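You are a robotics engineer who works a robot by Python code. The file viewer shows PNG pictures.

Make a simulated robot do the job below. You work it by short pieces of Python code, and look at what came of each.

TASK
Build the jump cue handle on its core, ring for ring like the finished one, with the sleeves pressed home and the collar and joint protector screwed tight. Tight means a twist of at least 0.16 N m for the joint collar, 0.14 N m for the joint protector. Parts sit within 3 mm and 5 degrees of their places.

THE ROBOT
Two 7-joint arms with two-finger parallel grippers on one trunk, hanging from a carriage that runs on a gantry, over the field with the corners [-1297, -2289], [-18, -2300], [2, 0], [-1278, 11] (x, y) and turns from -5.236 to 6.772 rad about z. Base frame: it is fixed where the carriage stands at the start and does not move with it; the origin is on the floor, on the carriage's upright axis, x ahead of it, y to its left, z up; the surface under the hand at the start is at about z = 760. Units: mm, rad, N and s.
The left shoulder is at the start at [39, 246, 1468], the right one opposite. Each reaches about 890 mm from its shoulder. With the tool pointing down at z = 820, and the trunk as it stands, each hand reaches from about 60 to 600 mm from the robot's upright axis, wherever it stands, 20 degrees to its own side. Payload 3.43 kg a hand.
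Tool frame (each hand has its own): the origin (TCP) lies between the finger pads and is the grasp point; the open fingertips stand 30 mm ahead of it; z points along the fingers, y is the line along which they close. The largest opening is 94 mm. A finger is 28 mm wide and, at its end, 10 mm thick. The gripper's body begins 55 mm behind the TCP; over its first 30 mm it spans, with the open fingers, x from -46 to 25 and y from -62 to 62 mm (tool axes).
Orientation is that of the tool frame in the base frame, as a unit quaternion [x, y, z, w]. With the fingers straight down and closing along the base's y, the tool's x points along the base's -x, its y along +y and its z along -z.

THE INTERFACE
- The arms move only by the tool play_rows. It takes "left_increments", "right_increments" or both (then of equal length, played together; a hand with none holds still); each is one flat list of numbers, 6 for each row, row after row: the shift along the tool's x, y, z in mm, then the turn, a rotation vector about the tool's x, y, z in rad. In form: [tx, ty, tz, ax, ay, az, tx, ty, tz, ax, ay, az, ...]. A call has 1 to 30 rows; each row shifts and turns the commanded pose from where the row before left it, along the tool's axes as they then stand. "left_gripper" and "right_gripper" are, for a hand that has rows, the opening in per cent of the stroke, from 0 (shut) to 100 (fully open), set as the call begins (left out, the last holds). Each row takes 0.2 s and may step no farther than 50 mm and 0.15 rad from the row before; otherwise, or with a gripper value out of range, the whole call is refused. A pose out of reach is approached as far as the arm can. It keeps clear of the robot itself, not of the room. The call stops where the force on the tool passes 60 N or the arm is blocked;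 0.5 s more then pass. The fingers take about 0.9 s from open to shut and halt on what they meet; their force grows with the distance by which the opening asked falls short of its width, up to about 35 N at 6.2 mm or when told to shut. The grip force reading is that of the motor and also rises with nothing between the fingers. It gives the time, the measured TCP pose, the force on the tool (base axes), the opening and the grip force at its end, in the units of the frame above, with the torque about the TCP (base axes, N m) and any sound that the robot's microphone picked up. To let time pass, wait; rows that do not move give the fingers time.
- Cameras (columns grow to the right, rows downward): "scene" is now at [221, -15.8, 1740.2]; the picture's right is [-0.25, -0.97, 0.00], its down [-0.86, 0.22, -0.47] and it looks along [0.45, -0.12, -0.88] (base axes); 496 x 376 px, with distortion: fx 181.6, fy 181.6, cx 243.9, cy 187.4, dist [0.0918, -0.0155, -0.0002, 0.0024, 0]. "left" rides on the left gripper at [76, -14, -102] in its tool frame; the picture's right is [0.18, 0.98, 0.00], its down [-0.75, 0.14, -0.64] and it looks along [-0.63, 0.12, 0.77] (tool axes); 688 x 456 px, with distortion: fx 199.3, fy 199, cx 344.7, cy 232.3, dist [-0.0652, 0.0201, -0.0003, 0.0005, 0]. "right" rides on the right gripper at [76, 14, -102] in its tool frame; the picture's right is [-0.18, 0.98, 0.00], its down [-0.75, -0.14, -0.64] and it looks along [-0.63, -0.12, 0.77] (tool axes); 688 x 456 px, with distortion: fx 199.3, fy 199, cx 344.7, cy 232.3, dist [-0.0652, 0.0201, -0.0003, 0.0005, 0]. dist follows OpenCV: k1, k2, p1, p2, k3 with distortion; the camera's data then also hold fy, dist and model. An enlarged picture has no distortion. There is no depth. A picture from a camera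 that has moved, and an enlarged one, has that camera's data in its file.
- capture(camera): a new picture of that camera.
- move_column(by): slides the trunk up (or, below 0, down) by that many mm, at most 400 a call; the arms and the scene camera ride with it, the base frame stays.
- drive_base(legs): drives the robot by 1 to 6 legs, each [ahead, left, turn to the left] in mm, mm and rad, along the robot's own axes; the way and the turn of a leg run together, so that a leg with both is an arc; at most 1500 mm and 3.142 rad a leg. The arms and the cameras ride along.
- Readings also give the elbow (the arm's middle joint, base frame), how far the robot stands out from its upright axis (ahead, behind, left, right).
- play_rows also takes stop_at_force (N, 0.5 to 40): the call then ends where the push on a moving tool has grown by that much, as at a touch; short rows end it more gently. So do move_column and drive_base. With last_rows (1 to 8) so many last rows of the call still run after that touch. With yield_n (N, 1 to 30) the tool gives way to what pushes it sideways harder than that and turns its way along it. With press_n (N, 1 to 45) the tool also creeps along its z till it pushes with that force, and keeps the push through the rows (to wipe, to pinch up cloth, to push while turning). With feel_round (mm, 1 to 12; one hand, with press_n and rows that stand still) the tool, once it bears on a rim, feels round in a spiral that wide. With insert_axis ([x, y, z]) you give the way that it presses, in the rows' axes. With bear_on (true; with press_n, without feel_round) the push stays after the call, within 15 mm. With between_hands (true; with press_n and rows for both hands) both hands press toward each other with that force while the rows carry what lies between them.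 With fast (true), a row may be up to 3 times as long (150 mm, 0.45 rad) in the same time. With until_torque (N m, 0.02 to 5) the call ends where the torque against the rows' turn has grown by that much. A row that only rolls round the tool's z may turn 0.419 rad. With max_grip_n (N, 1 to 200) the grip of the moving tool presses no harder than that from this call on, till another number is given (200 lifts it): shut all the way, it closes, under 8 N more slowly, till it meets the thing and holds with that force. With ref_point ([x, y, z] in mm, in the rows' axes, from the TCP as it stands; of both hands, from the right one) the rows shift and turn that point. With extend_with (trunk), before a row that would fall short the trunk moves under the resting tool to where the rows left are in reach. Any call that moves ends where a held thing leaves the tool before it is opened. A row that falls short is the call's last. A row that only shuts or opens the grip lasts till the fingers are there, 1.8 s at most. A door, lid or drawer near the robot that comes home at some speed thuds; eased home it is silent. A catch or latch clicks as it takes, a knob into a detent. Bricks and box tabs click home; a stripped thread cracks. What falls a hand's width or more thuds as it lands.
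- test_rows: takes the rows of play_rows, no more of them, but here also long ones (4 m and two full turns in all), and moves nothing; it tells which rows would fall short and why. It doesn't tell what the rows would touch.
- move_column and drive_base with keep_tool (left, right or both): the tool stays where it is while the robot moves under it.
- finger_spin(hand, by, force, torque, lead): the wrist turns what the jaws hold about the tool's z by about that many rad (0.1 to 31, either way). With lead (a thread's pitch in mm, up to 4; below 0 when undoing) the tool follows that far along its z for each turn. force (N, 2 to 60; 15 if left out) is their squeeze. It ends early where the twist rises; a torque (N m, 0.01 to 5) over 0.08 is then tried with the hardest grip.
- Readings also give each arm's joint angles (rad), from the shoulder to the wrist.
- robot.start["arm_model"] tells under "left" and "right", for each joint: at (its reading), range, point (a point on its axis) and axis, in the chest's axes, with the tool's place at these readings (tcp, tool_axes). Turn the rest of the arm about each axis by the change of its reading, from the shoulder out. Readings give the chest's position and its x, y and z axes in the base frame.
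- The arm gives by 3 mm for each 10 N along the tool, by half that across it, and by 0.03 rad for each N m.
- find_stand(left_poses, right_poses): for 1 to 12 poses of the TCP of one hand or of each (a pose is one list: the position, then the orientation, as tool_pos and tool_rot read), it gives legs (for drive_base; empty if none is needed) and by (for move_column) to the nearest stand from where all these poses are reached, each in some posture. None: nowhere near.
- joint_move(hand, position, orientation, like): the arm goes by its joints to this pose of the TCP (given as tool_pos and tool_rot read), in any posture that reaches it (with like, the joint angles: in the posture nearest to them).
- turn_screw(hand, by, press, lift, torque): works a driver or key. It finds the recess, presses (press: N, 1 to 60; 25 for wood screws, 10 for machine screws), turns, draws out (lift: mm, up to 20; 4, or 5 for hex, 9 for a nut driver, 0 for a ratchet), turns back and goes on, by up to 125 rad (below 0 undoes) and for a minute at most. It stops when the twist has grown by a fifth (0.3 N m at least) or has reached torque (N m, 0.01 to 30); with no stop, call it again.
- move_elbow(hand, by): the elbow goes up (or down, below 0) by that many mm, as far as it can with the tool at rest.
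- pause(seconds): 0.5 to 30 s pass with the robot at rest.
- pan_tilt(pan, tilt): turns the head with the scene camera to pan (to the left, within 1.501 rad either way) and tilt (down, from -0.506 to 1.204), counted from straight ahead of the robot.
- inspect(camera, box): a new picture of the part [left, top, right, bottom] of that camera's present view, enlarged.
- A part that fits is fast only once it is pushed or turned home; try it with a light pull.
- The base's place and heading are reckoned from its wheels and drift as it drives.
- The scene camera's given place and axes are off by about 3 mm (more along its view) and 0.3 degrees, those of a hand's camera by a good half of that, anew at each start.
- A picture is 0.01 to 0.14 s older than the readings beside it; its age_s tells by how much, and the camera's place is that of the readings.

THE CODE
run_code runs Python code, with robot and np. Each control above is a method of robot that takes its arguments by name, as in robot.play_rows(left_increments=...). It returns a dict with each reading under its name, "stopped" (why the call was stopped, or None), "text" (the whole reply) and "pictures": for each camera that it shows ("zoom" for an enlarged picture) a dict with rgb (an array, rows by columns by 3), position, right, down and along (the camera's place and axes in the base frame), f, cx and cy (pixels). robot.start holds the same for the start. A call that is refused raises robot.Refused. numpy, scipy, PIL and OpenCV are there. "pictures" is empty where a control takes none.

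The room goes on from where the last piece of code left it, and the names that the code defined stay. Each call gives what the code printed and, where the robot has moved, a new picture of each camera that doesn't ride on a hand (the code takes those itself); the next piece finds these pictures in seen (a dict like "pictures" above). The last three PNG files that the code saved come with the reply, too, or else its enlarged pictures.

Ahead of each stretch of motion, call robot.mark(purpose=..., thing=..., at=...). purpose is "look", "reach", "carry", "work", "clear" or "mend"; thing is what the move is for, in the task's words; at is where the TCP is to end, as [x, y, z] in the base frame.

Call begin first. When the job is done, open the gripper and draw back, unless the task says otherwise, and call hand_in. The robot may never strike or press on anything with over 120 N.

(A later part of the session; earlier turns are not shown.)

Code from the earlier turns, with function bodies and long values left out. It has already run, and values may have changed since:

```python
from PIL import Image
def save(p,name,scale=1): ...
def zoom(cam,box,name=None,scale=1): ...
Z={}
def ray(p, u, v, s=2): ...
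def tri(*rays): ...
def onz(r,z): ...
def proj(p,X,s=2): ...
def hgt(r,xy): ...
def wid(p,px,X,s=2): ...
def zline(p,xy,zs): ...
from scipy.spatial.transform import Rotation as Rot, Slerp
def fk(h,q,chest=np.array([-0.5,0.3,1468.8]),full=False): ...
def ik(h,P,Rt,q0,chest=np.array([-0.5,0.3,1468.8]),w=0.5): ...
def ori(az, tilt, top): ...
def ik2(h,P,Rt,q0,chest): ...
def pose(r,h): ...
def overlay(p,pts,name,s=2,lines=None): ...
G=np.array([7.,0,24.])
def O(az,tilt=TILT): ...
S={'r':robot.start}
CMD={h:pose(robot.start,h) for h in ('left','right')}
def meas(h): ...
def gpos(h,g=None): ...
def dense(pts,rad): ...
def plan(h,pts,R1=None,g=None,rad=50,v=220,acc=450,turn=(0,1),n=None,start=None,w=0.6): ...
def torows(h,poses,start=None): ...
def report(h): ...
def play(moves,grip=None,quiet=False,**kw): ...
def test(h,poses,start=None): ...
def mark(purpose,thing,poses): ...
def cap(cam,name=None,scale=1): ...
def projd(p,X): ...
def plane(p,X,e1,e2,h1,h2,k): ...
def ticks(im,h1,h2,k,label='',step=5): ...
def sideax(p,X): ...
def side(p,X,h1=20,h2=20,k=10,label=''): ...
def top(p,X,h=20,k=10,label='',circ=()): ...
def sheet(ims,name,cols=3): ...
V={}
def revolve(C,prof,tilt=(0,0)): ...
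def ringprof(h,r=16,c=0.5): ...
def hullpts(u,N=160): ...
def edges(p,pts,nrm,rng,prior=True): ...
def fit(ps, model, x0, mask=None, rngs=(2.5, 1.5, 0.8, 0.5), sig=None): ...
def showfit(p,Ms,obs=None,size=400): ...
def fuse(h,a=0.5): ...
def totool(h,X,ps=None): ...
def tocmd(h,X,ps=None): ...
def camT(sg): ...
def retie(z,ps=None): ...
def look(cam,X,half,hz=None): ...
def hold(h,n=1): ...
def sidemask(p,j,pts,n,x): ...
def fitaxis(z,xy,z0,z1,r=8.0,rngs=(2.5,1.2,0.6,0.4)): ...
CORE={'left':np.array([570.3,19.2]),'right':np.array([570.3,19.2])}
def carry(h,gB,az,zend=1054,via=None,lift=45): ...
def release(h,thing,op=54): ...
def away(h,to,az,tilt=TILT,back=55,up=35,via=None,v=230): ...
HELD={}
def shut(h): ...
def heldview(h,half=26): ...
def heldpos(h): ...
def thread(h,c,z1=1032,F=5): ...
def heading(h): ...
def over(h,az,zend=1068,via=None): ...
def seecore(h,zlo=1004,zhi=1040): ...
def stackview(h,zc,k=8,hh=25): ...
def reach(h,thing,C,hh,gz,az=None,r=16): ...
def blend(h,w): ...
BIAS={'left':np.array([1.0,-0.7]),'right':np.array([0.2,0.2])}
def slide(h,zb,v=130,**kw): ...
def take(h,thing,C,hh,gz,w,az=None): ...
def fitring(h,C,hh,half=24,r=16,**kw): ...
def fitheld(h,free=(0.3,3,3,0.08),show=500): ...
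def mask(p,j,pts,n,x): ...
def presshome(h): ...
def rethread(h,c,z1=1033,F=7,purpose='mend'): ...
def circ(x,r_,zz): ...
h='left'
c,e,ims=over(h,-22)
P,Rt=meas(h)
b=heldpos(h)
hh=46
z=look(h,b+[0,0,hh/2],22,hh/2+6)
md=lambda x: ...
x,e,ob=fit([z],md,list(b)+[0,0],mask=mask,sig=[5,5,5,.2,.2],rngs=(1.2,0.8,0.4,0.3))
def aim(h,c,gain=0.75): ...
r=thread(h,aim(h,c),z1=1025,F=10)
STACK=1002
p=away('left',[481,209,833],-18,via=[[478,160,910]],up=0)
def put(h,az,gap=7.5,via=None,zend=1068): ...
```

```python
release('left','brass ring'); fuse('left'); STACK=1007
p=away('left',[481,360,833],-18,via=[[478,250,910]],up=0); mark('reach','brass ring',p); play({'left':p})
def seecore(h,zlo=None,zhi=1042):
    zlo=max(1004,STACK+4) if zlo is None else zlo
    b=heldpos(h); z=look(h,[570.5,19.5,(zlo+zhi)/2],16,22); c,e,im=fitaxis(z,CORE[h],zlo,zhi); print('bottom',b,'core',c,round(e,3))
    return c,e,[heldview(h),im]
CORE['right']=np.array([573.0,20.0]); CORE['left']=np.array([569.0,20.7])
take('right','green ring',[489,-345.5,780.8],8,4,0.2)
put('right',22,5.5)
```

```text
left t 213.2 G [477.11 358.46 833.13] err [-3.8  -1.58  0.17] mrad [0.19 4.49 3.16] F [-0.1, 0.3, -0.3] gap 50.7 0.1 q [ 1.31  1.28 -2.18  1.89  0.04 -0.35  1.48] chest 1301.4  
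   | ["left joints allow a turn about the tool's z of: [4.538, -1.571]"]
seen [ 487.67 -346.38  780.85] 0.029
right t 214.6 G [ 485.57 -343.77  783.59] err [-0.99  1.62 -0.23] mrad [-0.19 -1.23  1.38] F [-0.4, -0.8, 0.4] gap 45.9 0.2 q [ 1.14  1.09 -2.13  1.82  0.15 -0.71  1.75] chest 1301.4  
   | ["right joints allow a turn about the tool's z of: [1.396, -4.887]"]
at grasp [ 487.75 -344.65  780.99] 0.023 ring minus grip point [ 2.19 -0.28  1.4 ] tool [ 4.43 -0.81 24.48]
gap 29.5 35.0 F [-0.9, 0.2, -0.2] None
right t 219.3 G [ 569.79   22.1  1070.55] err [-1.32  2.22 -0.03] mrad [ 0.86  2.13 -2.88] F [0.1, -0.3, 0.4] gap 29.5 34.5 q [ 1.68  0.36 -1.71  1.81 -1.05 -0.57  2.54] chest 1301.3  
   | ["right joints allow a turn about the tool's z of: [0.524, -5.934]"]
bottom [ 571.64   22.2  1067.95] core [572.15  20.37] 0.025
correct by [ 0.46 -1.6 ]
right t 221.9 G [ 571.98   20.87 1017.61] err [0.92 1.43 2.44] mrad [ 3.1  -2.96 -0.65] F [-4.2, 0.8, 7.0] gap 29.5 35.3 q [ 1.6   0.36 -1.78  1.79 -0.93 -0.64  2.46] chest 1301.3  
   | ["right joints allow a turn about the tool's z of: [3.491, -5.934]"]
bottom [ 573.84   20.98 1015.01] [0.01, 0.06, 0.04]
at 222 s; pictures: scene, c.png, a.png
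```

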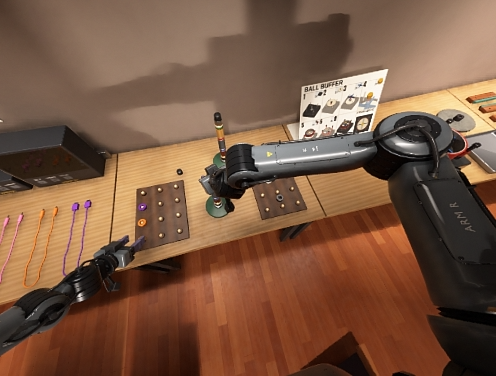

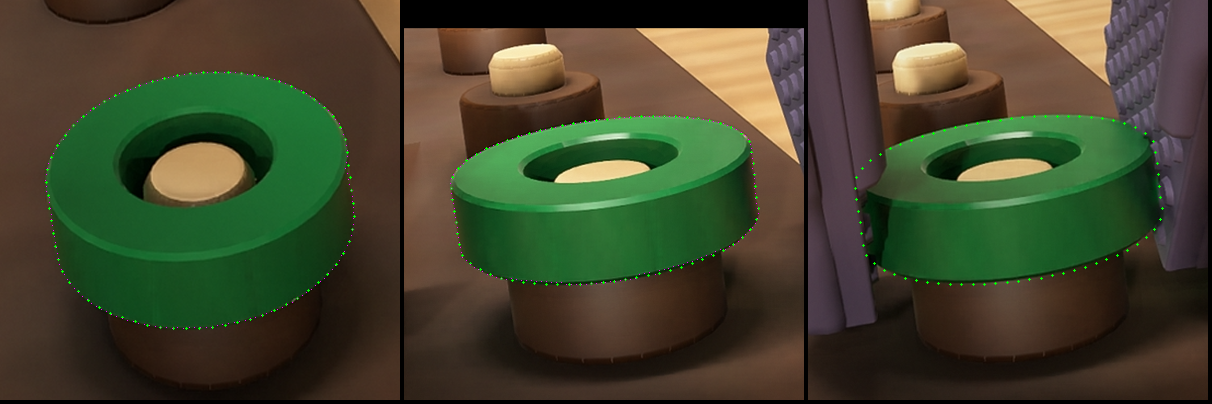

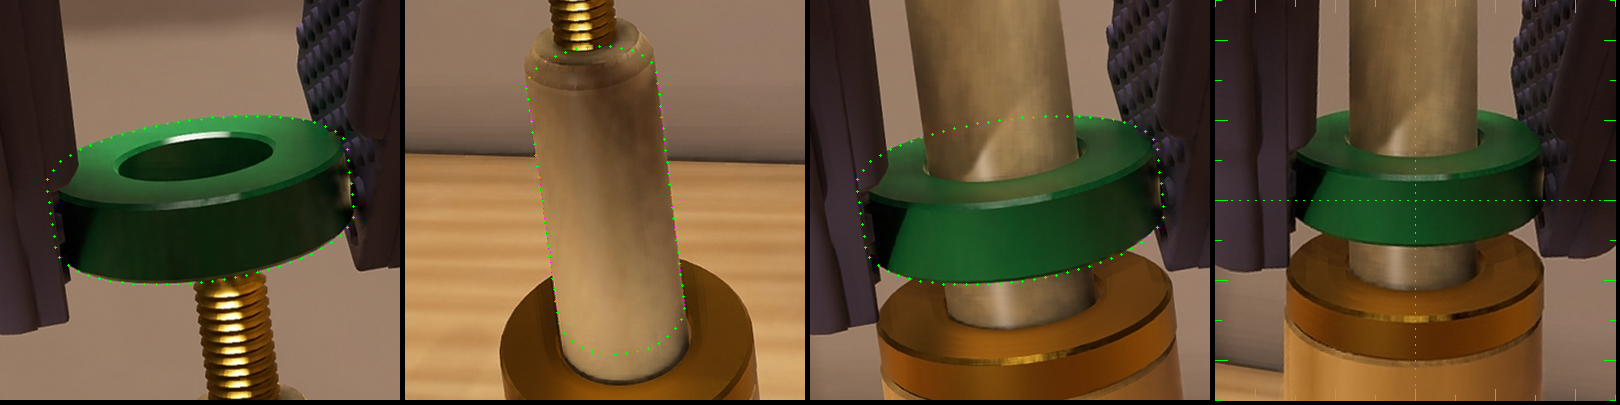

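```python
release('right','green ring',54); STACK=1015
def tiltring(x,hh=8):  # x: centre and tilt
    Rm=Rot.from_rotvec([x[3],x[4],0]); return revolve(x[:3]-Rm.apply([0,0,hh/2]),ringprof(hh),x[3:5])
md=lambda x:[tiltring(x)]
ims=[]
for t0 in (-0.4,-0.5):
    x,e,ob=fit([V['1ivoryR']],md,[635,-249,779,t0,-0.08],rngs=(3.5,2.5,1.5,0.8,0.5)); print(x[:3],np.degrees(x[3:]),e)
ims.append(showfit(V['1ivoryR'],md(x),ob)); IV=x
zr=dict(Z['rtR2']); zr['cam']='right'; zr['pose']=pose(robot.start,'right'); retie(zr)
x,e,ob=fit([zr],md,IV,rngs=(2.5,1.5,0.8,0.5)); print(x[:3],np.degrees(x[3:]),e); ims.append(showfit(zr,md(x),ob))
ims.append(showfit(V['2e2'],md(IV)))
md2=lambda x:[revolve(x[:3],ringprof(x[3],x[4]))]
x,e,ob=fit([zr],md2,[506.7,-290.2,770,18,16],rngs=(2.5,1.5,0.8,0.5),sig=[5,5,5,5,0.05]); print(x,e); ims.append(showfit(zr,md2(x),ob))
sheet(ims,'a.png',4)
```

```text
[ 635.76 -250.32  779.92] [-23.05  -2.28] 0.015438329043049624
[ 635.76 -250.32  779.92] [-23.05  -2.28] 0.015437951002379414
[ 633.07 -249.94  779.2 ] [-23.16  -2.32] 0.03248190745071428
[ 504.67 -291.35  770.51   17.86   16.  ] 0.04053663988491508
at 223 s; pictures: scene, a.png
```

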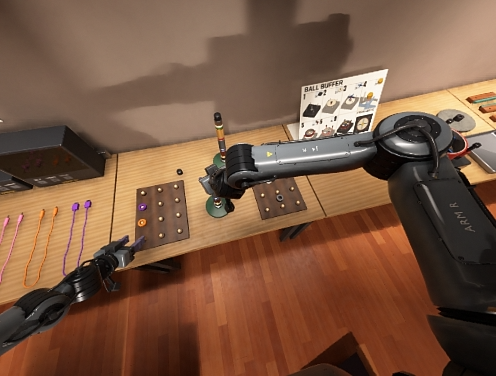

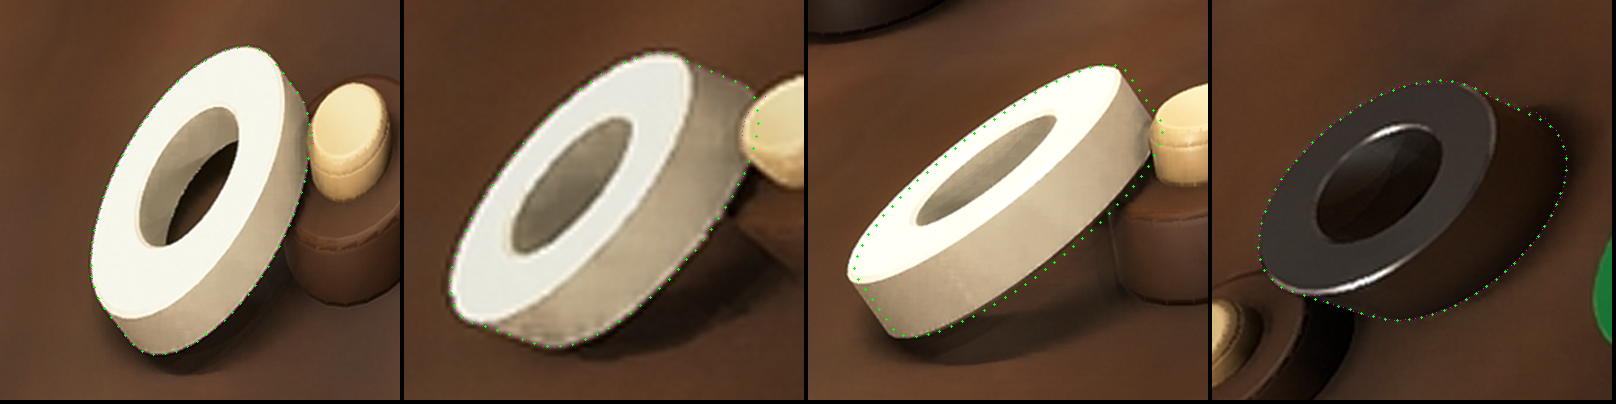

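```python
h='right'; fuse(h,0.3)
pI=away(h,[634,-256,832],95.7,tilt=0,via=[[545,-170,940]],up=2)
print(len(pI),test(h,pI))
Rg=O(95.7,0); gI=np.array([3,-0.6,23.3]); 
seq=[pI[3],pI[6],pI[-1],(np.array([635,-250,779.8])-Rg@gI,Rg),(np.array([635,-250,860])-Rg@gI,Rg)]
for az in (25,45):
    Rc=O(az,23); print(az,test(h,seq+[(np.array([573,-60,1090])-Rc@gI,Rc),(np.array([573,20,1095])-Rc@gI,Rc),(np.array([573,20,1020])-Rc@gI,Rc)]))
```

```text
17 every row is in reach
25 every row is in reach
45 every row is in reach
at 223 s; pictures: scene
```

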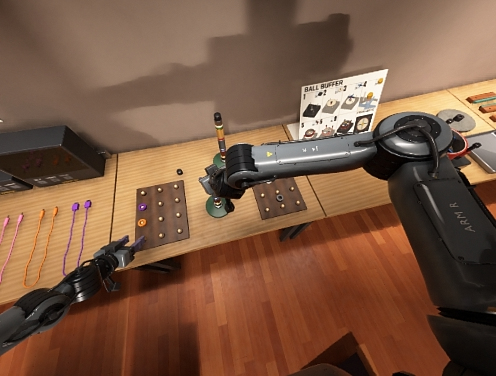

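```python
mark('reach','ivory ring',pI); play({h:pI})
z=look(h,IV[:3],24,16); x,e,ob=fit([z],md,IV,rngs=(3.5,2.5,1.5,0.8,0.5)); print(x[:3],np.degrees(x[3:]),e)
sheet([showfit(z,md(x),ob)],'a.png'); cap('right','b.png'); save(look('scene',[572,20,1000],30,60),'c.png',1)
```

```text
right t 227.0 G [ 636.81 -256.33  830.79] err [ 2.9  -0.37 -1.2 ] mrad [1.2  4.31 2.41] F [0.9, -0.1, 0.4] gap 50.6 0.1 q [ 1.44  0.21 -2.22  0.67 -1.01  0.43  0.53] chest 1302.9  
   | ["right joints allow a turn about the tool's z of: [3.142, -3.84]"]
[ 635.26 -248.5   780.73] [-23.06  -2.17] 0.012234912742174578
at 227 s; pictures: scene, a.png, b.png, c.png
```

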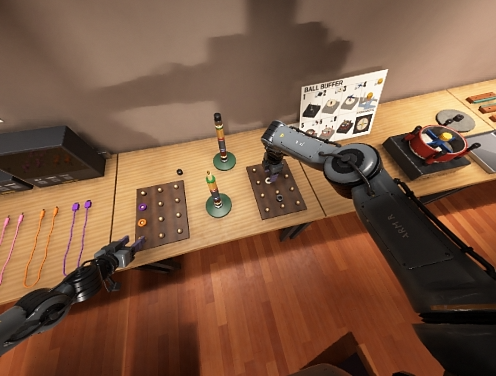

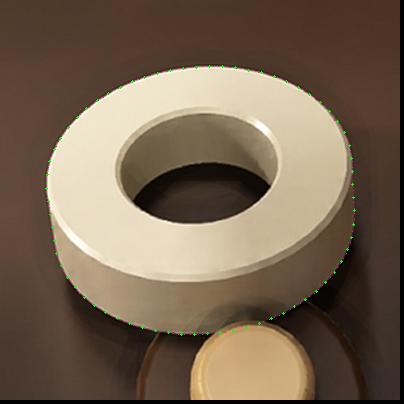

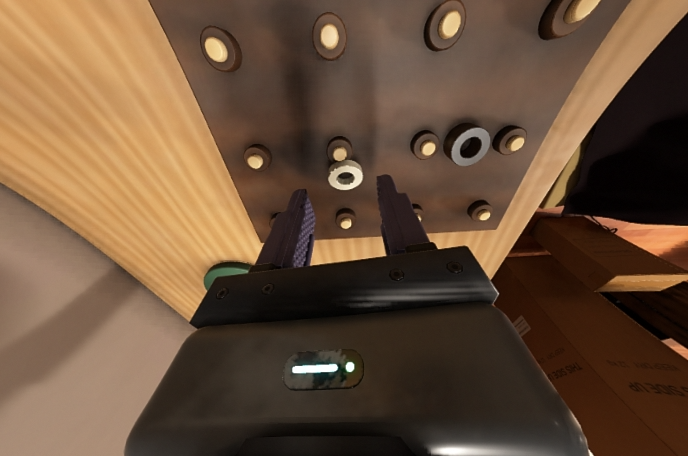

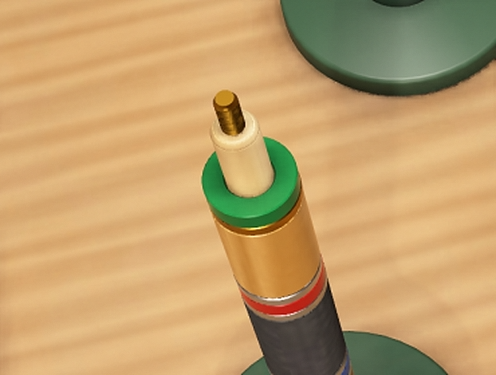

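```python
IV=x.copy()
zc=look(h,[506,-290,779],24,16); xc,e,ob=fit([zc],md2,[506,-289,771,18,16],rngs=(3.5,2.5,1.5,0.8,0.5),sig=[5,5,5,1,0.05]); print('collar',xc,e); ims=[showfit(zc,md2(xc),ob)]
fuse(h); gI=np.array([3,-0.6,23.7])
p=plan(h,[tocmd(h,IV[:3])],O(95.5,0),g=gI,v=90,acc=200); print(test(h,p)); mark('reach','ivory ring',p); play({h:p})
P,Rt=meas(h); z=look(h,P+Rt@gI,26,16); x,e,ob=fit([z],md,np.r_[P+Rt@gI,IV[3:]],rngs=(3.5,2.5,1.5,0.8,0.5)); print(x[:3],np.degrees(x[3:]),e,totool(h,x[:3]))
ims.append(showfit(z,md(x),ob)); sheet(ims,'a.png'); Image.fromarray(look(h,x[:3],40,20)['rgb'][::-1,::-1].astype(np.uint8)).save('b.png')
```

```text
collar [ 493.34 -284.87  755.31   17.66   16.  ] 0.1998132389028895
every row is in reach
right t 228.2 G [ 633.41 -251.73  780.69] err [-0.29  0.63 -0.33] mrad [1.21 4.31 5.9 ] F [0.3, 0.4, -0.1] gap 50.6 0.1 q [ 1.31  0.09 -2.32  0.43 -0.93  0.53  0.52] chest 1302.8  
   | ["right joints allow a turn about the tool's z of: [2.618, -3.665]"]
[ 634.2  -247.87  780.26] [-23.06  -2.18] 0.014096184950050298 [ 3.23 -1.19 24.43]
at 228 s; pictures: scene, a.png, b.png
```

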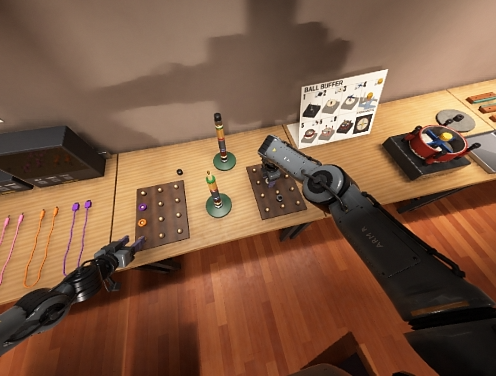

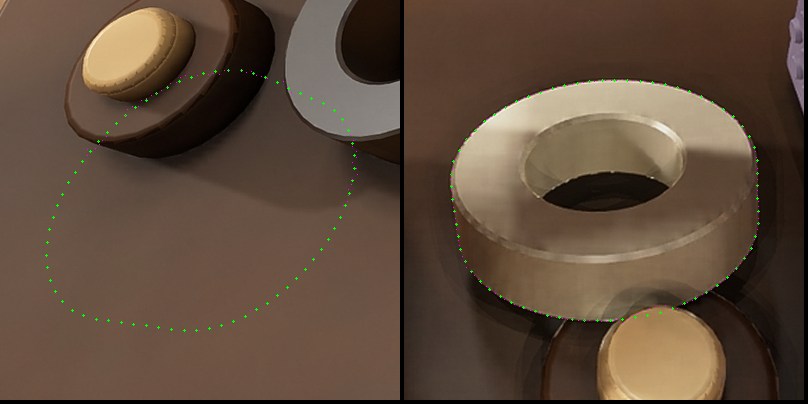

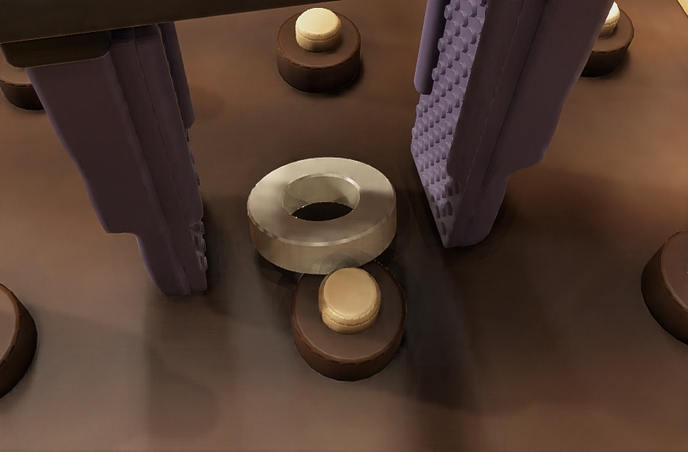

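```python
IV=x.copy()
zs=look('scene',[520,-280,780],55,10); zc=look(h,[522,-275,779],36,16)
sheet([top(zs,[520,-280,788],50,5,'scene'),top(zc,[520,-280,788],50,5,'right')],'a.png')
shut(h)
P,Rt=meas(h); z=look(h,IV[:3],26,16); x,e,ob=fit([z],md,IV,rngs=(1.5,0.8,0.5)); print(x[:3],np.degrees(x[3:]),e,totool(h,x[:3])); sheet([showfit(z,md(x),ob,500)],'b.png')
```

```text
gap 30.9 35.1 F [-0.8, -0.8, 0.1] None
[ 634.06 -247.64  780.11] [-22.96  -1.95] 0.020924782878286842 [ 2.81 -0.54 24.59]
at 229 s; pictures: scene, a.png, b.png
```

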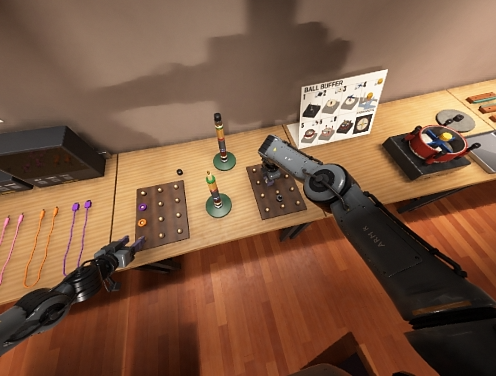

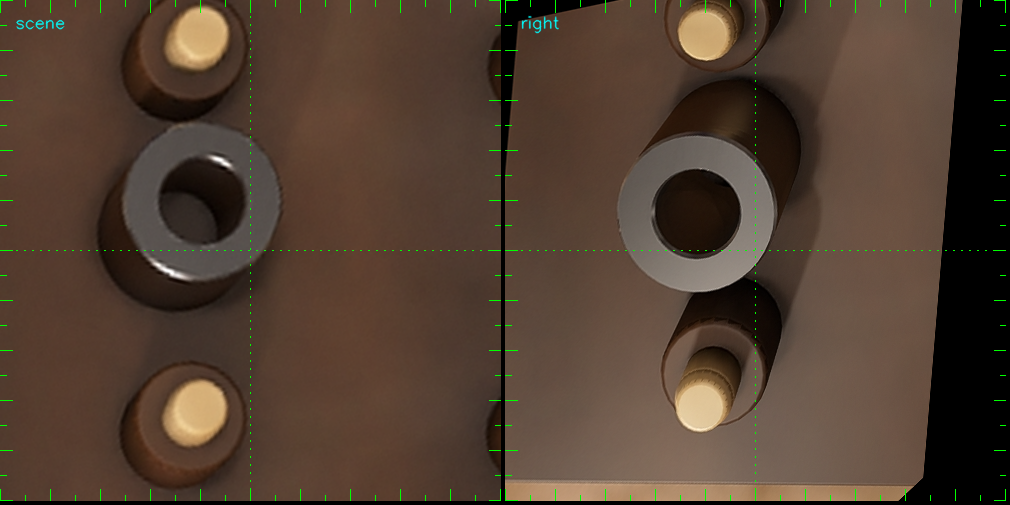

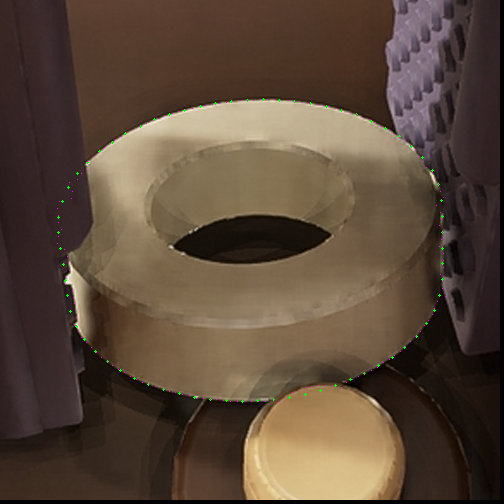

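```python
n_w=Rot.from_rotvec([x[3],x[4],0]).apply([0,0,1]); n_t=Rt.T@n_w
xb=(x[:3]+IV[:3])/2-4*n_w; gB=totool(h,xb); gB[1]=-0.57
HELD[h]=dict(gB=gB,hh=8,thing='ivory ring',axis=n_t)
def level(Rc,n_t): return Rot.align_vectors([[0,0,1.]],[Rc@n_t])[0].as_matrix()@Rc
def carry2(h,R1,zend=1068,via=None,lift=45,turn=(0.08,0.8)):
    gB=HELD[h]['gB']; P,Rt=CMD[h]; b=P+Rt@gB; c=CORE[h]; u=(b[:2]-c)/np.linalg.norm(b[:2]-c)
    pts=[b+[0,0,lift+40]]+(via or [])+[np.r_[c+u*100,1085],np.r_[c,1095],np.r_[c,zend]]
    return plan(h,pts,R1,g=gB,rad=[60]+[60]*len(via or [])+[70,22],v=230,acc=330,turn=turn)
fuse(h); p=carry2(h,level(O(35,23),n_t)); print(len(p),test(h,p)); mark('carry','ivory ring',p); play({h:p})
c,e,ims=seecore(h)
b=heldpos(h); z=look(h,b+[0,0,4],24,14); x,e2,ob=fit([z],md,np.r_[b+[0,0,4],0,0],rngs=(1.0,0.6,0.4)); print(x[:3],np.degrees(x[3:]),e2)
sheet(ims+[showfit(z,md(x),ob)],'a.png')
```

```text
16 every row is in reach
right t 232.9 G [ 569.82   17.58 1070.88] err [ 0.34 -0.66 -0.  ] mrad [ 0.19 -2.21  2.48] F [-0.1, -0.2, 0.8] gap 30.9 35.2 q [ 1.71  0.26 -1.64  1.52 -1.23 -0.12  2.21] chest 1302.5  
   | ["right joints allow a turn about the tool's z of: [0.873, -5.76]"]
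bottom [ 573.39   19.36 1068.01] core [572.62  19.54] 0.036
[ 573.63   19.59 1071.86] [-0.02 -0.03] 0.01712006887537678
at 233 s; pictures: scene, a.png
```

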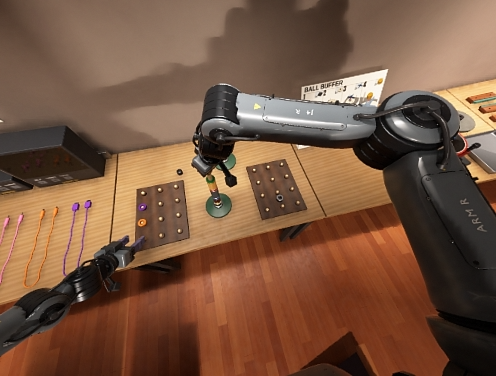

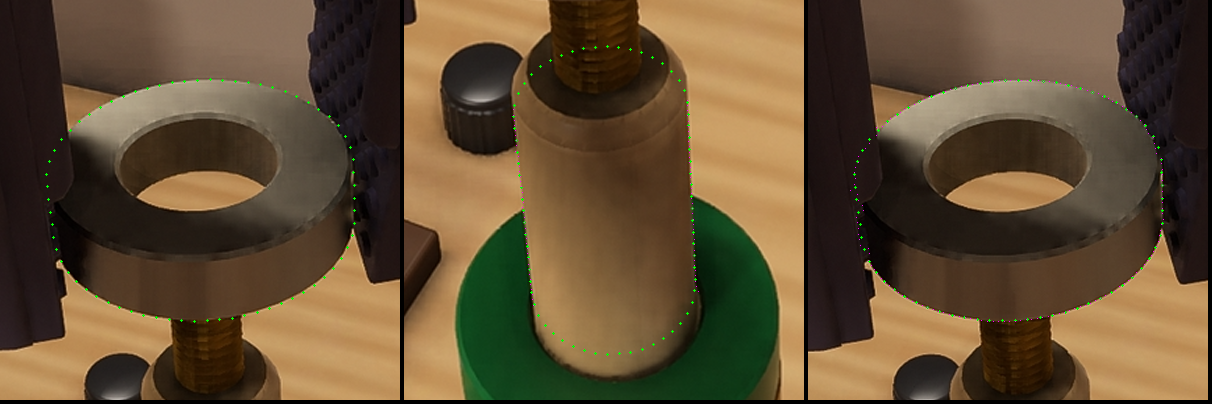

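```python
z=look(h,[573,19.5,1013],22,10); mdg=lambda x:[revolve(x[:3],ringprof(8))]
xg,eg,ob=fit([z],mdg,[573,19.6,1007],mask=lambda p,j,pts,n,x:(n@(lambda d:(d[1]-d[0])/np.linalg.norm(d[1]-d[0]))(proj(p,np.array([[573,19.6,1007],[573,19.6,1008]]),1)))<0.75); print(xg,eg)
ims=[showfit(z,mdg(xg),ob)]
cc=(c+xg[:2])/2 if eg<0.06 and np.linalg.norm(xg[:2]-c)<1.5 else c
HELD[h]['gB']=totool(h,x[:3]-[0,0,4])
r=thread(h,aim(h,cc),z1=STACK+6.5,F=10); b=heldpos(h); ims+=[heldview(h),side(look(h,b,28,28),b,25,25,8)]; sheet(ims,'a.png')
```

```text
[ 571.81   18.93 1008.43] 0.05209383636792868
correct by [-0.99 -0.49]
right t 235.4 G [ 570.09   17.82 1024.37] err [ 1.51  0.46 -0.14] mrad [-2.36  0.17  0.96] F [-1.3, 0.5, 0.2] gap 30.9 35.6 q [ 1.64  0.26 -1.69  1.52 -1.16 -0.18  2.19] chest 1303.4  
   | ["right joints allow a turn about the tool's z of: [0.873, -5.76]"]
bottom [ 573.9    19.82 1021.35] [0.03, -0.01, -0.06]
at 235 s; pictures: scene, a.png
```

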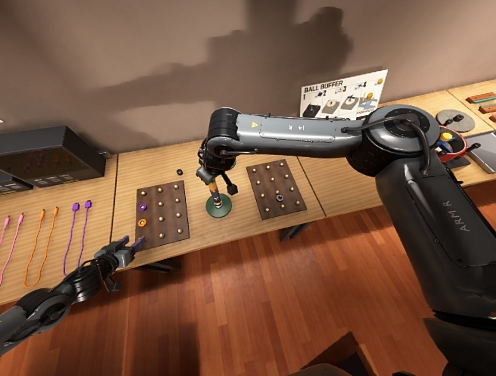

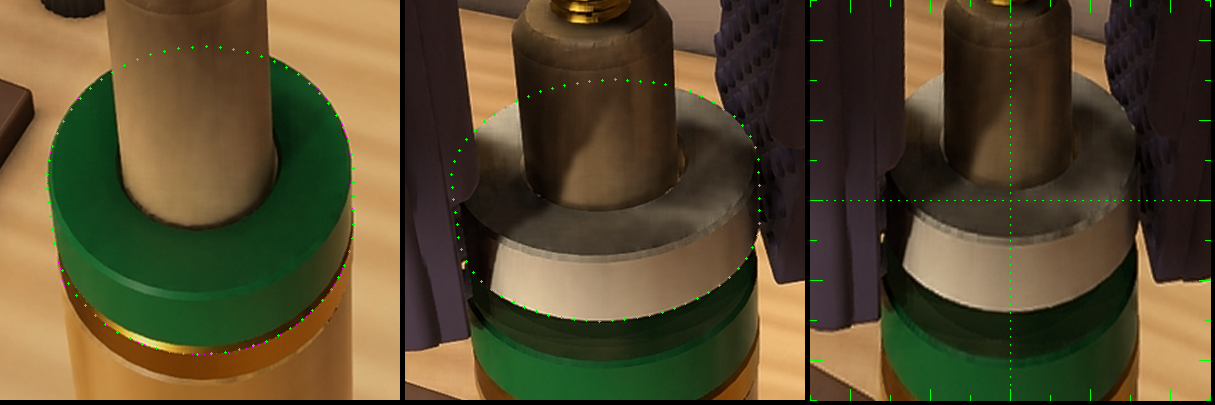

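```python
release('right','ivory ring'); fuse('right'); STACK=1023
pC=away('right',[524,-270,835],15,tilt=0,via=[[515,-190,950]],up=10); print(test('right',pC))
mark('reach','joint collar',pC); play({'right':pC})
take('left','brass ring',[487.5,355.5,781],5,2.5,0.2)
put('left',-22,7)
```

```text
every row is in reach
right t 239.0 G [ 523.55 -269.97  834.8 ] err [-0.46  0.09 -0.2 ] mrad [-1.98 -0.26  1.06] F [0.3, 0.0, 0.1] gap 50.8 0.0 q [ 1.4   0.64 -1.87  1.36 -1.15 -0.05  2.04] chest 1302.0  
   | ["right joints allow a turn about the tool's z of: [1.047, -5.236]"]
seen [487.47 356.13 782.15] 0.031
left t 240.3 G [490.06 358.1  785.24] err [0.42 0.47 0.86] mrad [2.46 2.24 1.42] F [0.3, -1.0, -0.9] gap 50.7 0.1 q [ 1.16  1.18 -2.12  1.74  0.13 -0.31  1.48] chest 1299.7  
   | ["left joints allow a turn about the tool's z of: [4.538, -1.571]"]
at grasp [488.75 356.23 781.64] 0.037 ring minus grip point [-1.09 -1.2  -1.1 ] tool [ 8.24 -2.18 24.35]
gap 30.9 34.7 F [0.2, -0.5, -0.1] None
left t 244.7 G [ 569.02   21.82 1071.58] err [-0.72  0.73 -0.03] mrad [-0.3  -0.62 -5.36] F [0.0, 0.3, -0.4] gap 30.9 35.1 q [ 1.71  0.49 -1.74  1.9  -1.01 -0.55  2.49] chest 1302.0  
   | ["left joints allow a turn about the tool's z of: [5.934, -0.698]"]
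bottom [ 568.27   21.37 1067.98] core [568.54  20.5 ] 0.018
correct by [ 0.65 -0.88]
left t 246.9 G [ 569.73   21.05 1032.53] err [-0.2   0.44 -1.03] mrad [-0.02  4.2  -0.78] F [-3.6, 0.8, 2.3] gap 30.9 34.8 q [ 1.63  0.48 -1.77  1.88 -0.93 -0.61  2.42] chest 1301.9  
   | ["left joints allow a turn about the tool's z of: [5.934, -1.047]"]
bottom [ 568.96   20.6  1028.94] [0.0, 0.05, 0.01]
at 247 s; pictures: scene, c.png, a.png
```

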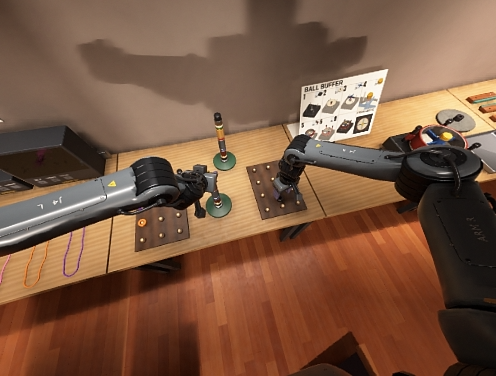

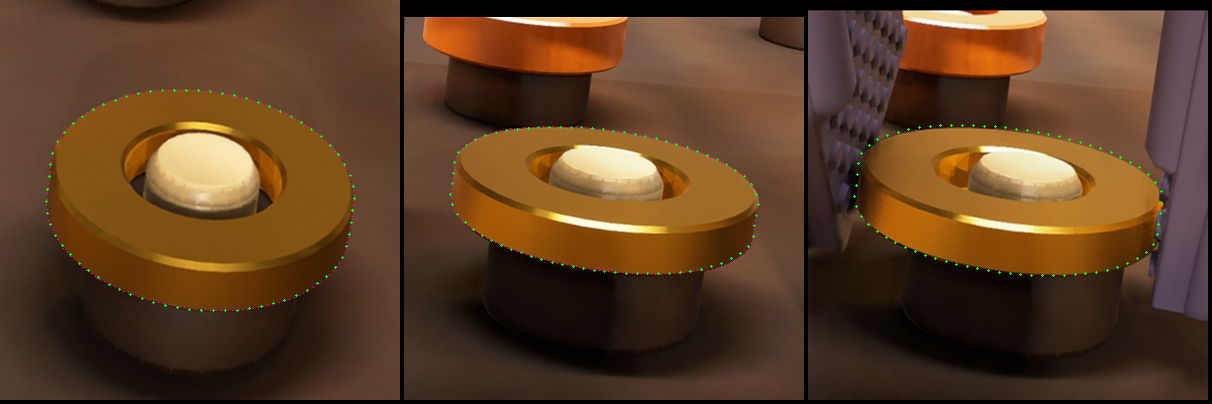

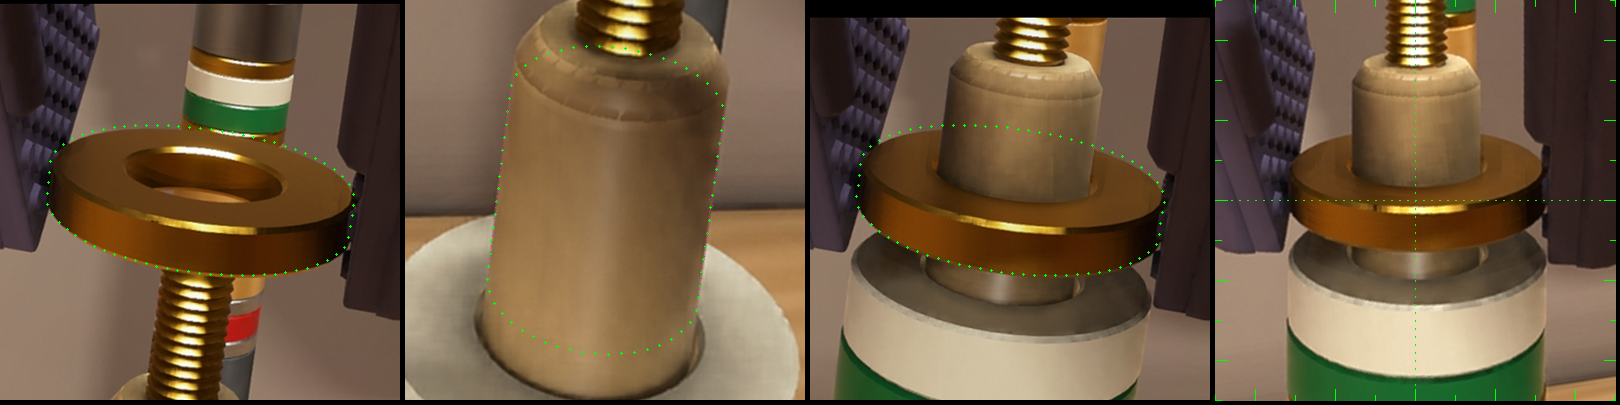

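```python
release('left','brass ring'); fuse('left'); STACK=1028
p=away('left',[640,205,990],-48,via=[[535,170,1010]],up=0); print(test('left',p)); mark('reach','joint protector',p); r=play({'left':p})
sheet([stackview('left',1020,6,50),stackview('left',930,6,50),stackview('left',835,6,50)],'b.png')
h='right'
zc=look(h,[527,-269,779],24,16); xc,e,ob=fit([zc],md2,[527.5,-269,770.5,18,16],rngs=(3.5,2.5,1.5,0.8,0.5),sig=[5,5,5,1,0.05]); print('collar',xc,e); sheet([showfit(zc,md2(xc),ob,500)],'a.png')
```

```text
every row is in reach
left t 250.5 G [638.93 204.32 990.25] err [-1.07 -0.76  0.27] mrad [0.74 2.95 7.84] F [0.1, 0.1, 0.1] gap 50.8 0.1 q [ 1.56  0.89 -1.85  1.58 -0.54  0.09  1.46] chest 1303.7  
   | ["left joints allow a turn about the tool's z of: [4.712, -1.745]"]
collar [ 528.82 -269.93  770.05   18.05   16.  ] 0.03245685733495888
at 251 s; pictures: scene, b.png, a.png
```

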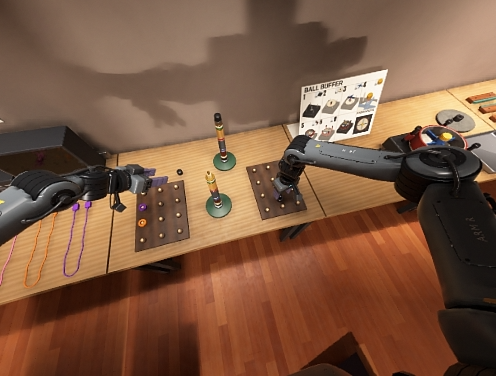

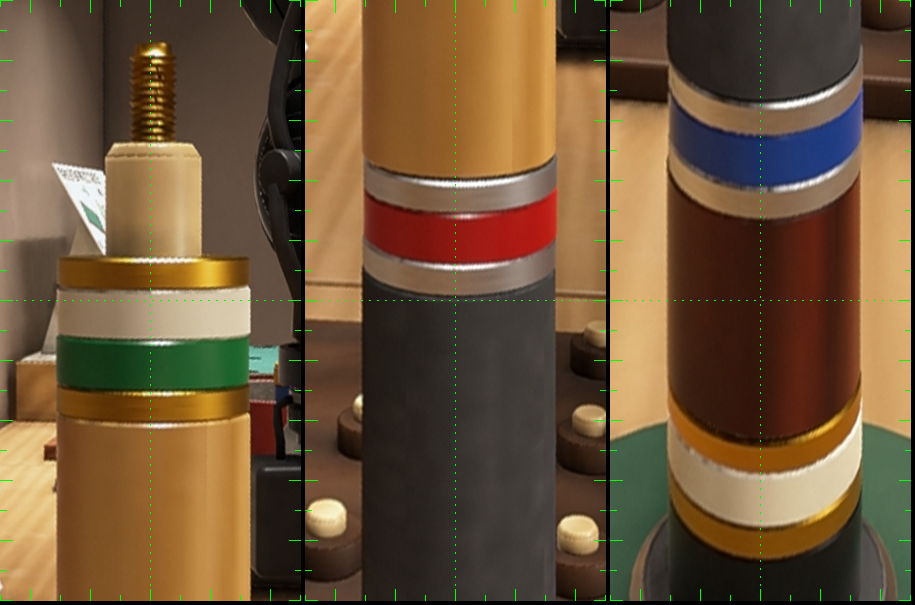

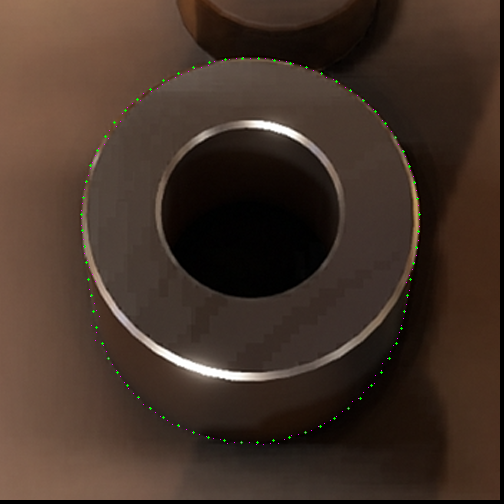

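```python
fuse(h); gC=np.array([-0.6,-0.6,35.0])
p=plan(h,[tocmd(h,xc[:3])],O(15,0),g=gC,v=100,acc=220); mark('reach','joint collar',p); play({h:p})
P,Rt=meas(h); z=look(h,P+Rt@gC+[0,0,9],26,16); x,e,ob=fit([z],md2,np.r_[P+Rt@gC,18,16],rngs=(3.5,2.5,1.5,0.8,0.5),sig=[5,5,5,1,0.05]); print(x,e,totool(h,x[:3]))
sheet([showfit(z,md2(x),ob,500)],'a.png'); Image.fromarray(look(h,x[:3],45,20)['rgb'][::-1,::-1].astype(np.uint8)).save('b.png')
for az in (60,85):
    Rc=O(az,0); print(az,test(h,[(P+[0,0,80],Rt),(np.array([560,-80,1085.])-Rc@gC,Rc),(np.array([572,20,1090.])-Rc@gC,Rc),(np.array([572,20,1028.])-Rc@gC,Rc)]))
```

```text
right t 251.8 G [ 521.19 -271.46  780.19] err [-0.31 -0.08 -1.05] mrad [-1.72 -2.24  1.06] F [-0.8, -0.6, -0.4] gap 50.8 0.0 q [ 1.3   0.59 -1.89  1.24 -1.05 -0.07  1.98] chest 1303.7  
   | ["right joints allow a turn about the tool's z of: [1.222, -5.236]"]
[ 527.84 -268.59  770.45   17.7    16.  ] 0.026946697312090775 [-0.15  1.06 33.74]
60 every row is in reach
85 every row is in reach
at 252 s; pictures: scene, a.png, b.png
```

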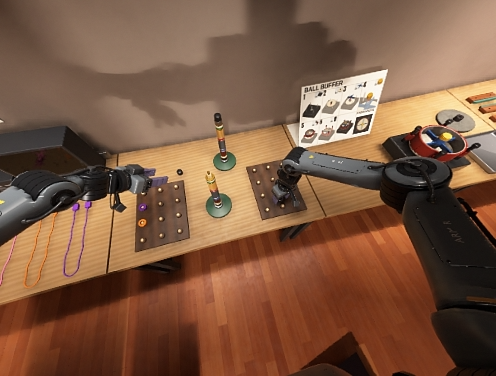

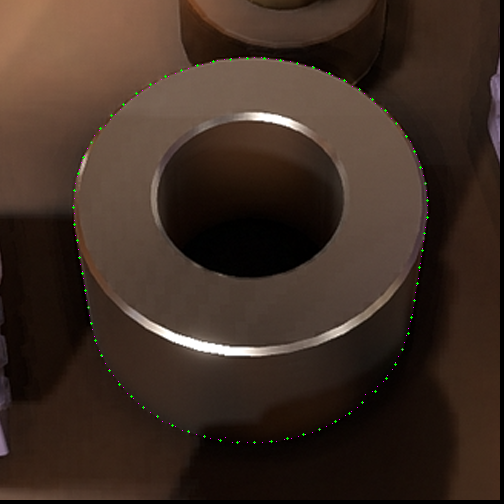

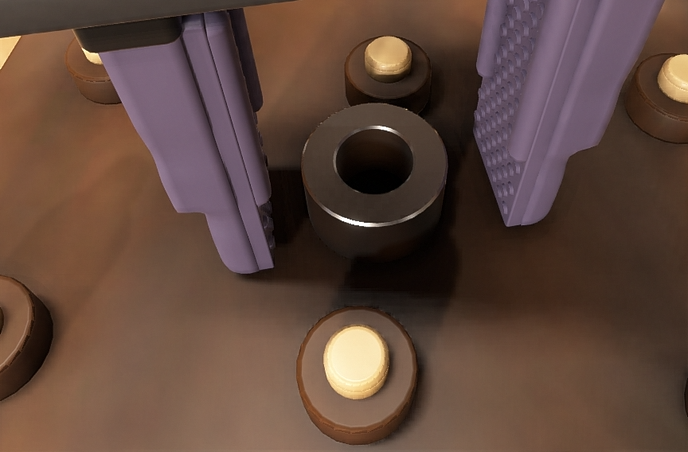

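```python
gB=totool(h,x[:3]); gB[1]=-0.6; HELD[h]=dict(gB=gB,hh=18,thing='joint collar',axis=Rt.T@np.array([0,0,1.]))
shut(h); ims=[heldview(h)]; fuse(h)
CORE['right']=np.array([571.5,20.3])
p=carry2(h,O(85,0),zend=1068); mark('carry','joint collar',p); play({h:p})
b=heldpos(h); print(b)
z=look(h,b+[0,0,9],24,16); x,e,ob=fit([z],md2,np.r_[b,18,16],rngs=(1.2,0.8,0.5),sig=[5,5,5,0.3,0.05]); print(x,e,totool(h,x[:3])); ims.append(showfit(z,md2(x),ob))
z=look(h,[571.5,20,1030],26,25); ims.append(top(z,[571.5,20,1027.5],25,8,'right',(16,)))
zl=look('left',[570,19.5,1055],26,30); ims.append(side(zl,[570,19.5,1055],25,25,8)); sheet(ims,'a.png',4); cap('right','b.png')
```

```text
gap 30.4 34.9 F [-0.2, 0.8, 0.3] None
right t 256.6 G [ 569.77   12.86 1077.92] err [-0.49 -0.31  0.16] mrad [-2.83  0.12 -1.85] F [0.0, 0.1, 0.1] gap 30.4 35.3 q [ 1.95 -0.12 -2.1   1.04 -1.26  0.61  1.25] chest 1300.8  
   | ["right joints allow a turn about the tool's z of: [1.745, -4.712]"]
[ 571.01   19.9  1068.16]
[ 570.99   19.98 1067.48   17.71   16.  ] 0.0388118112775021 [-0.23 -0.58 34.42]
at 257 s; pictures: scene, a.png, b.png
```

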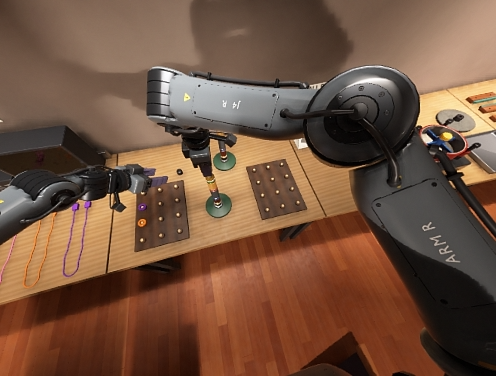

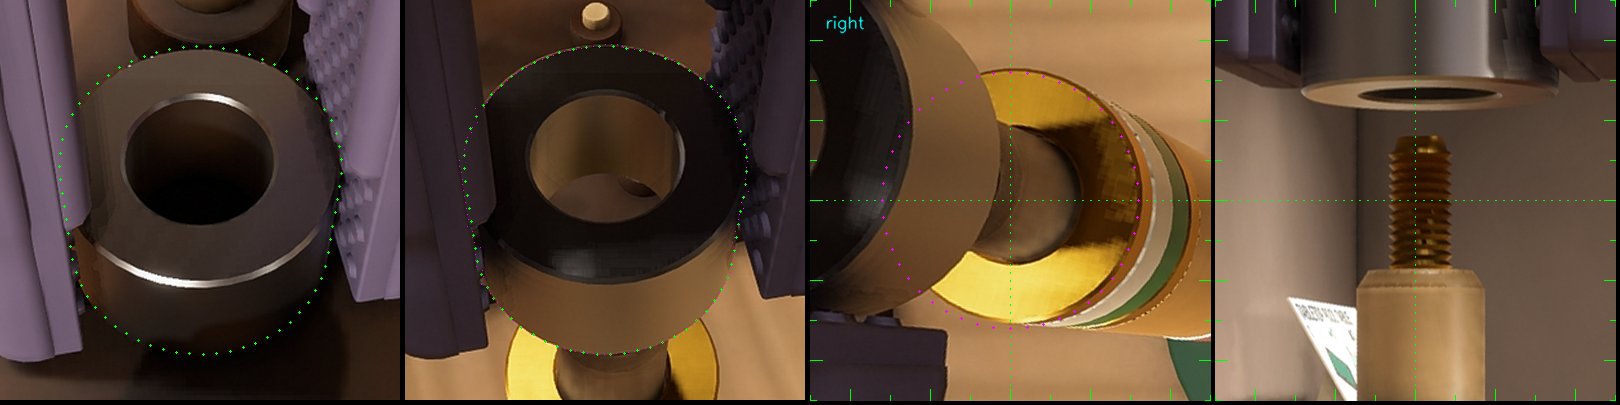

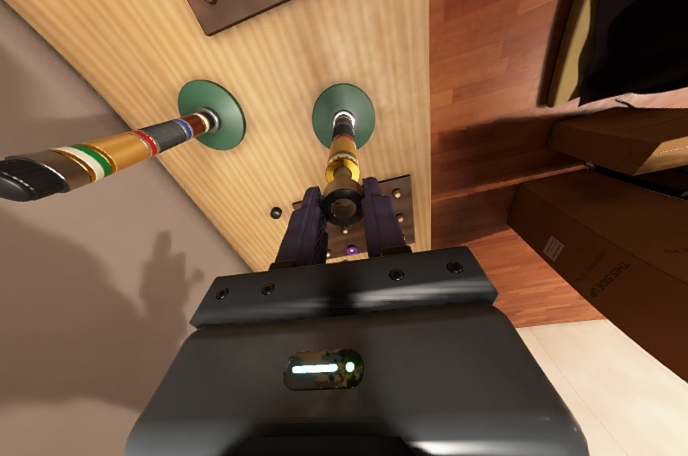

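```python
b=heldpos(h); r=thread(h,b[:2]+np.array([0.9,0.1]),z1=1026,F=7)
def lview(zc=1040,k=12,name='a.png'):
    zl=look('left',[570,19.5,zc],26,30); im=side(zl,[570,19.5,zc],25,25,k); sheet([im],name); return im
lview()
```

```text
correct by [0.9 0.1]
right t 258.9 G [ 571.72   12.34 1044.6 ] err [0. 0. 0.] mrad [0. 0. 0.] F [-2.9, 1.4, -1.8] gap 30.5 35.3 q [ 1.89 -0.12 -2.1   1.03 -1.23  0.56  1.26] chest 1300.7 STOP stopped in row 9 (right hand): the force on the tool changed by as much as was asked; the commanded pose now lies on the row's line, as far along as the tool got
   | ["right joints allow a turn about the tool's z of: [1.92, -4.712]", "stopped in row 9 (right hand): the force on the tool changed by as much as was asked; the commanded pose now lies on the row's line, as far along as the tool got"]
bottom [ 572.92   19.4  1034.85] [0.0, 0.0, 0.03]
at 259 s; pictures: scene, a.png
```

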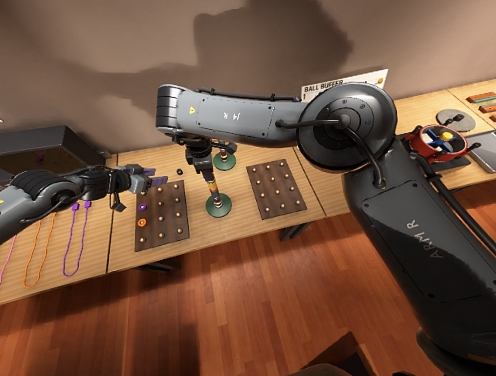

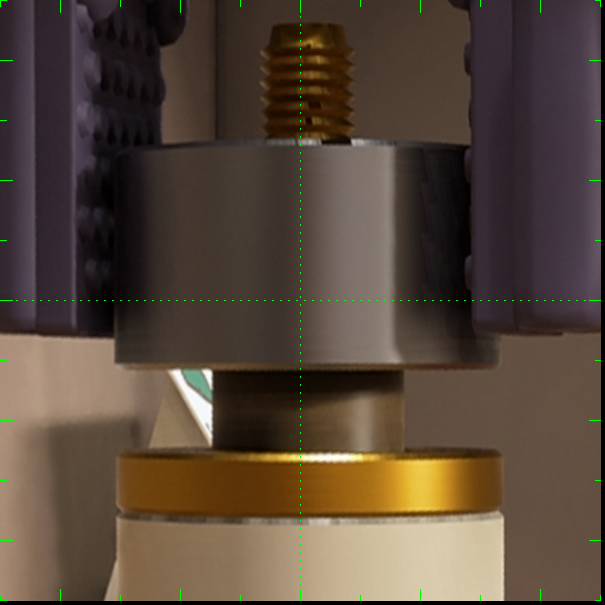

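```python
before=stackview('left',1000,6,60)
P,Rt=meas(h); robot.mark(purpose='work',thing='joint collar',at=[float(P[0]),float(P[1]),float(P[2]-7)])
r=robot.finger_spin(hand='right',by=6.28,force=15,torque=0.23,lead=2.0); S['r']=r; CMD[h]=meas(h); print(r['text'])
lview(); sheet([before,stackview('left',1000,6,60)],'b.png')
```

```text
time: 286.1
left_tool_pos: [631.3, 212.5, 1012.4]
left_tool_rot: [0.375, 0.852, -0.148, 0.334]
left_force: [-0.2, 0.5, -0.4]
left_mean force: [-0.22, -0.11, -0.01]
left_torque: [0.01, 0.01, 0.01]
left_finger_gap: 50.8
left_grasp_force: 0.1
left_joint angles: [1.58, 0.89, -1.874, 1.583, -0.532, 0.094, 1.473]
left_elbow: [274.1, 490.0, 1291.7]
right_tool_pos: [572.1, 21.5, 1066.2]
right_tool_rot: [-0.675, 0.738, 0.001, -0.002]
right_force: [0.2, 0.2, -0.1]
right_mean force: [0.17, -0.14, 0.03]
right_torque: [-0.01, 0.02, -0.01]
right_finger_gap: 47.9
right_grasp_force: 0.0
right_joint angles: [1.784, -0.103, -1.899, 0.939, -1.417, 0.38, 1.124]
right_elbow: [367.1, -182.0, 1356.6]
trunk travel left (down, up): [-615.0, 166.0]
robot x, y, heading: [-4.7, -2.0, 0.002]
stands out: [680.0, 94.0, 568.0, 309.0]
chest position: [-1.6, -0.6, 1299.1]
chest axes: [[1.0, 0.0, 0.0], [0.0, 1.0, 0.0], [0.0, 0.0, 1.0]]
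head pan, tilt: [-0.25, 1.084]
fingers rolled: 6.283
strokes: 4
at 286 s; pictures: scene, a.png, b.png
```

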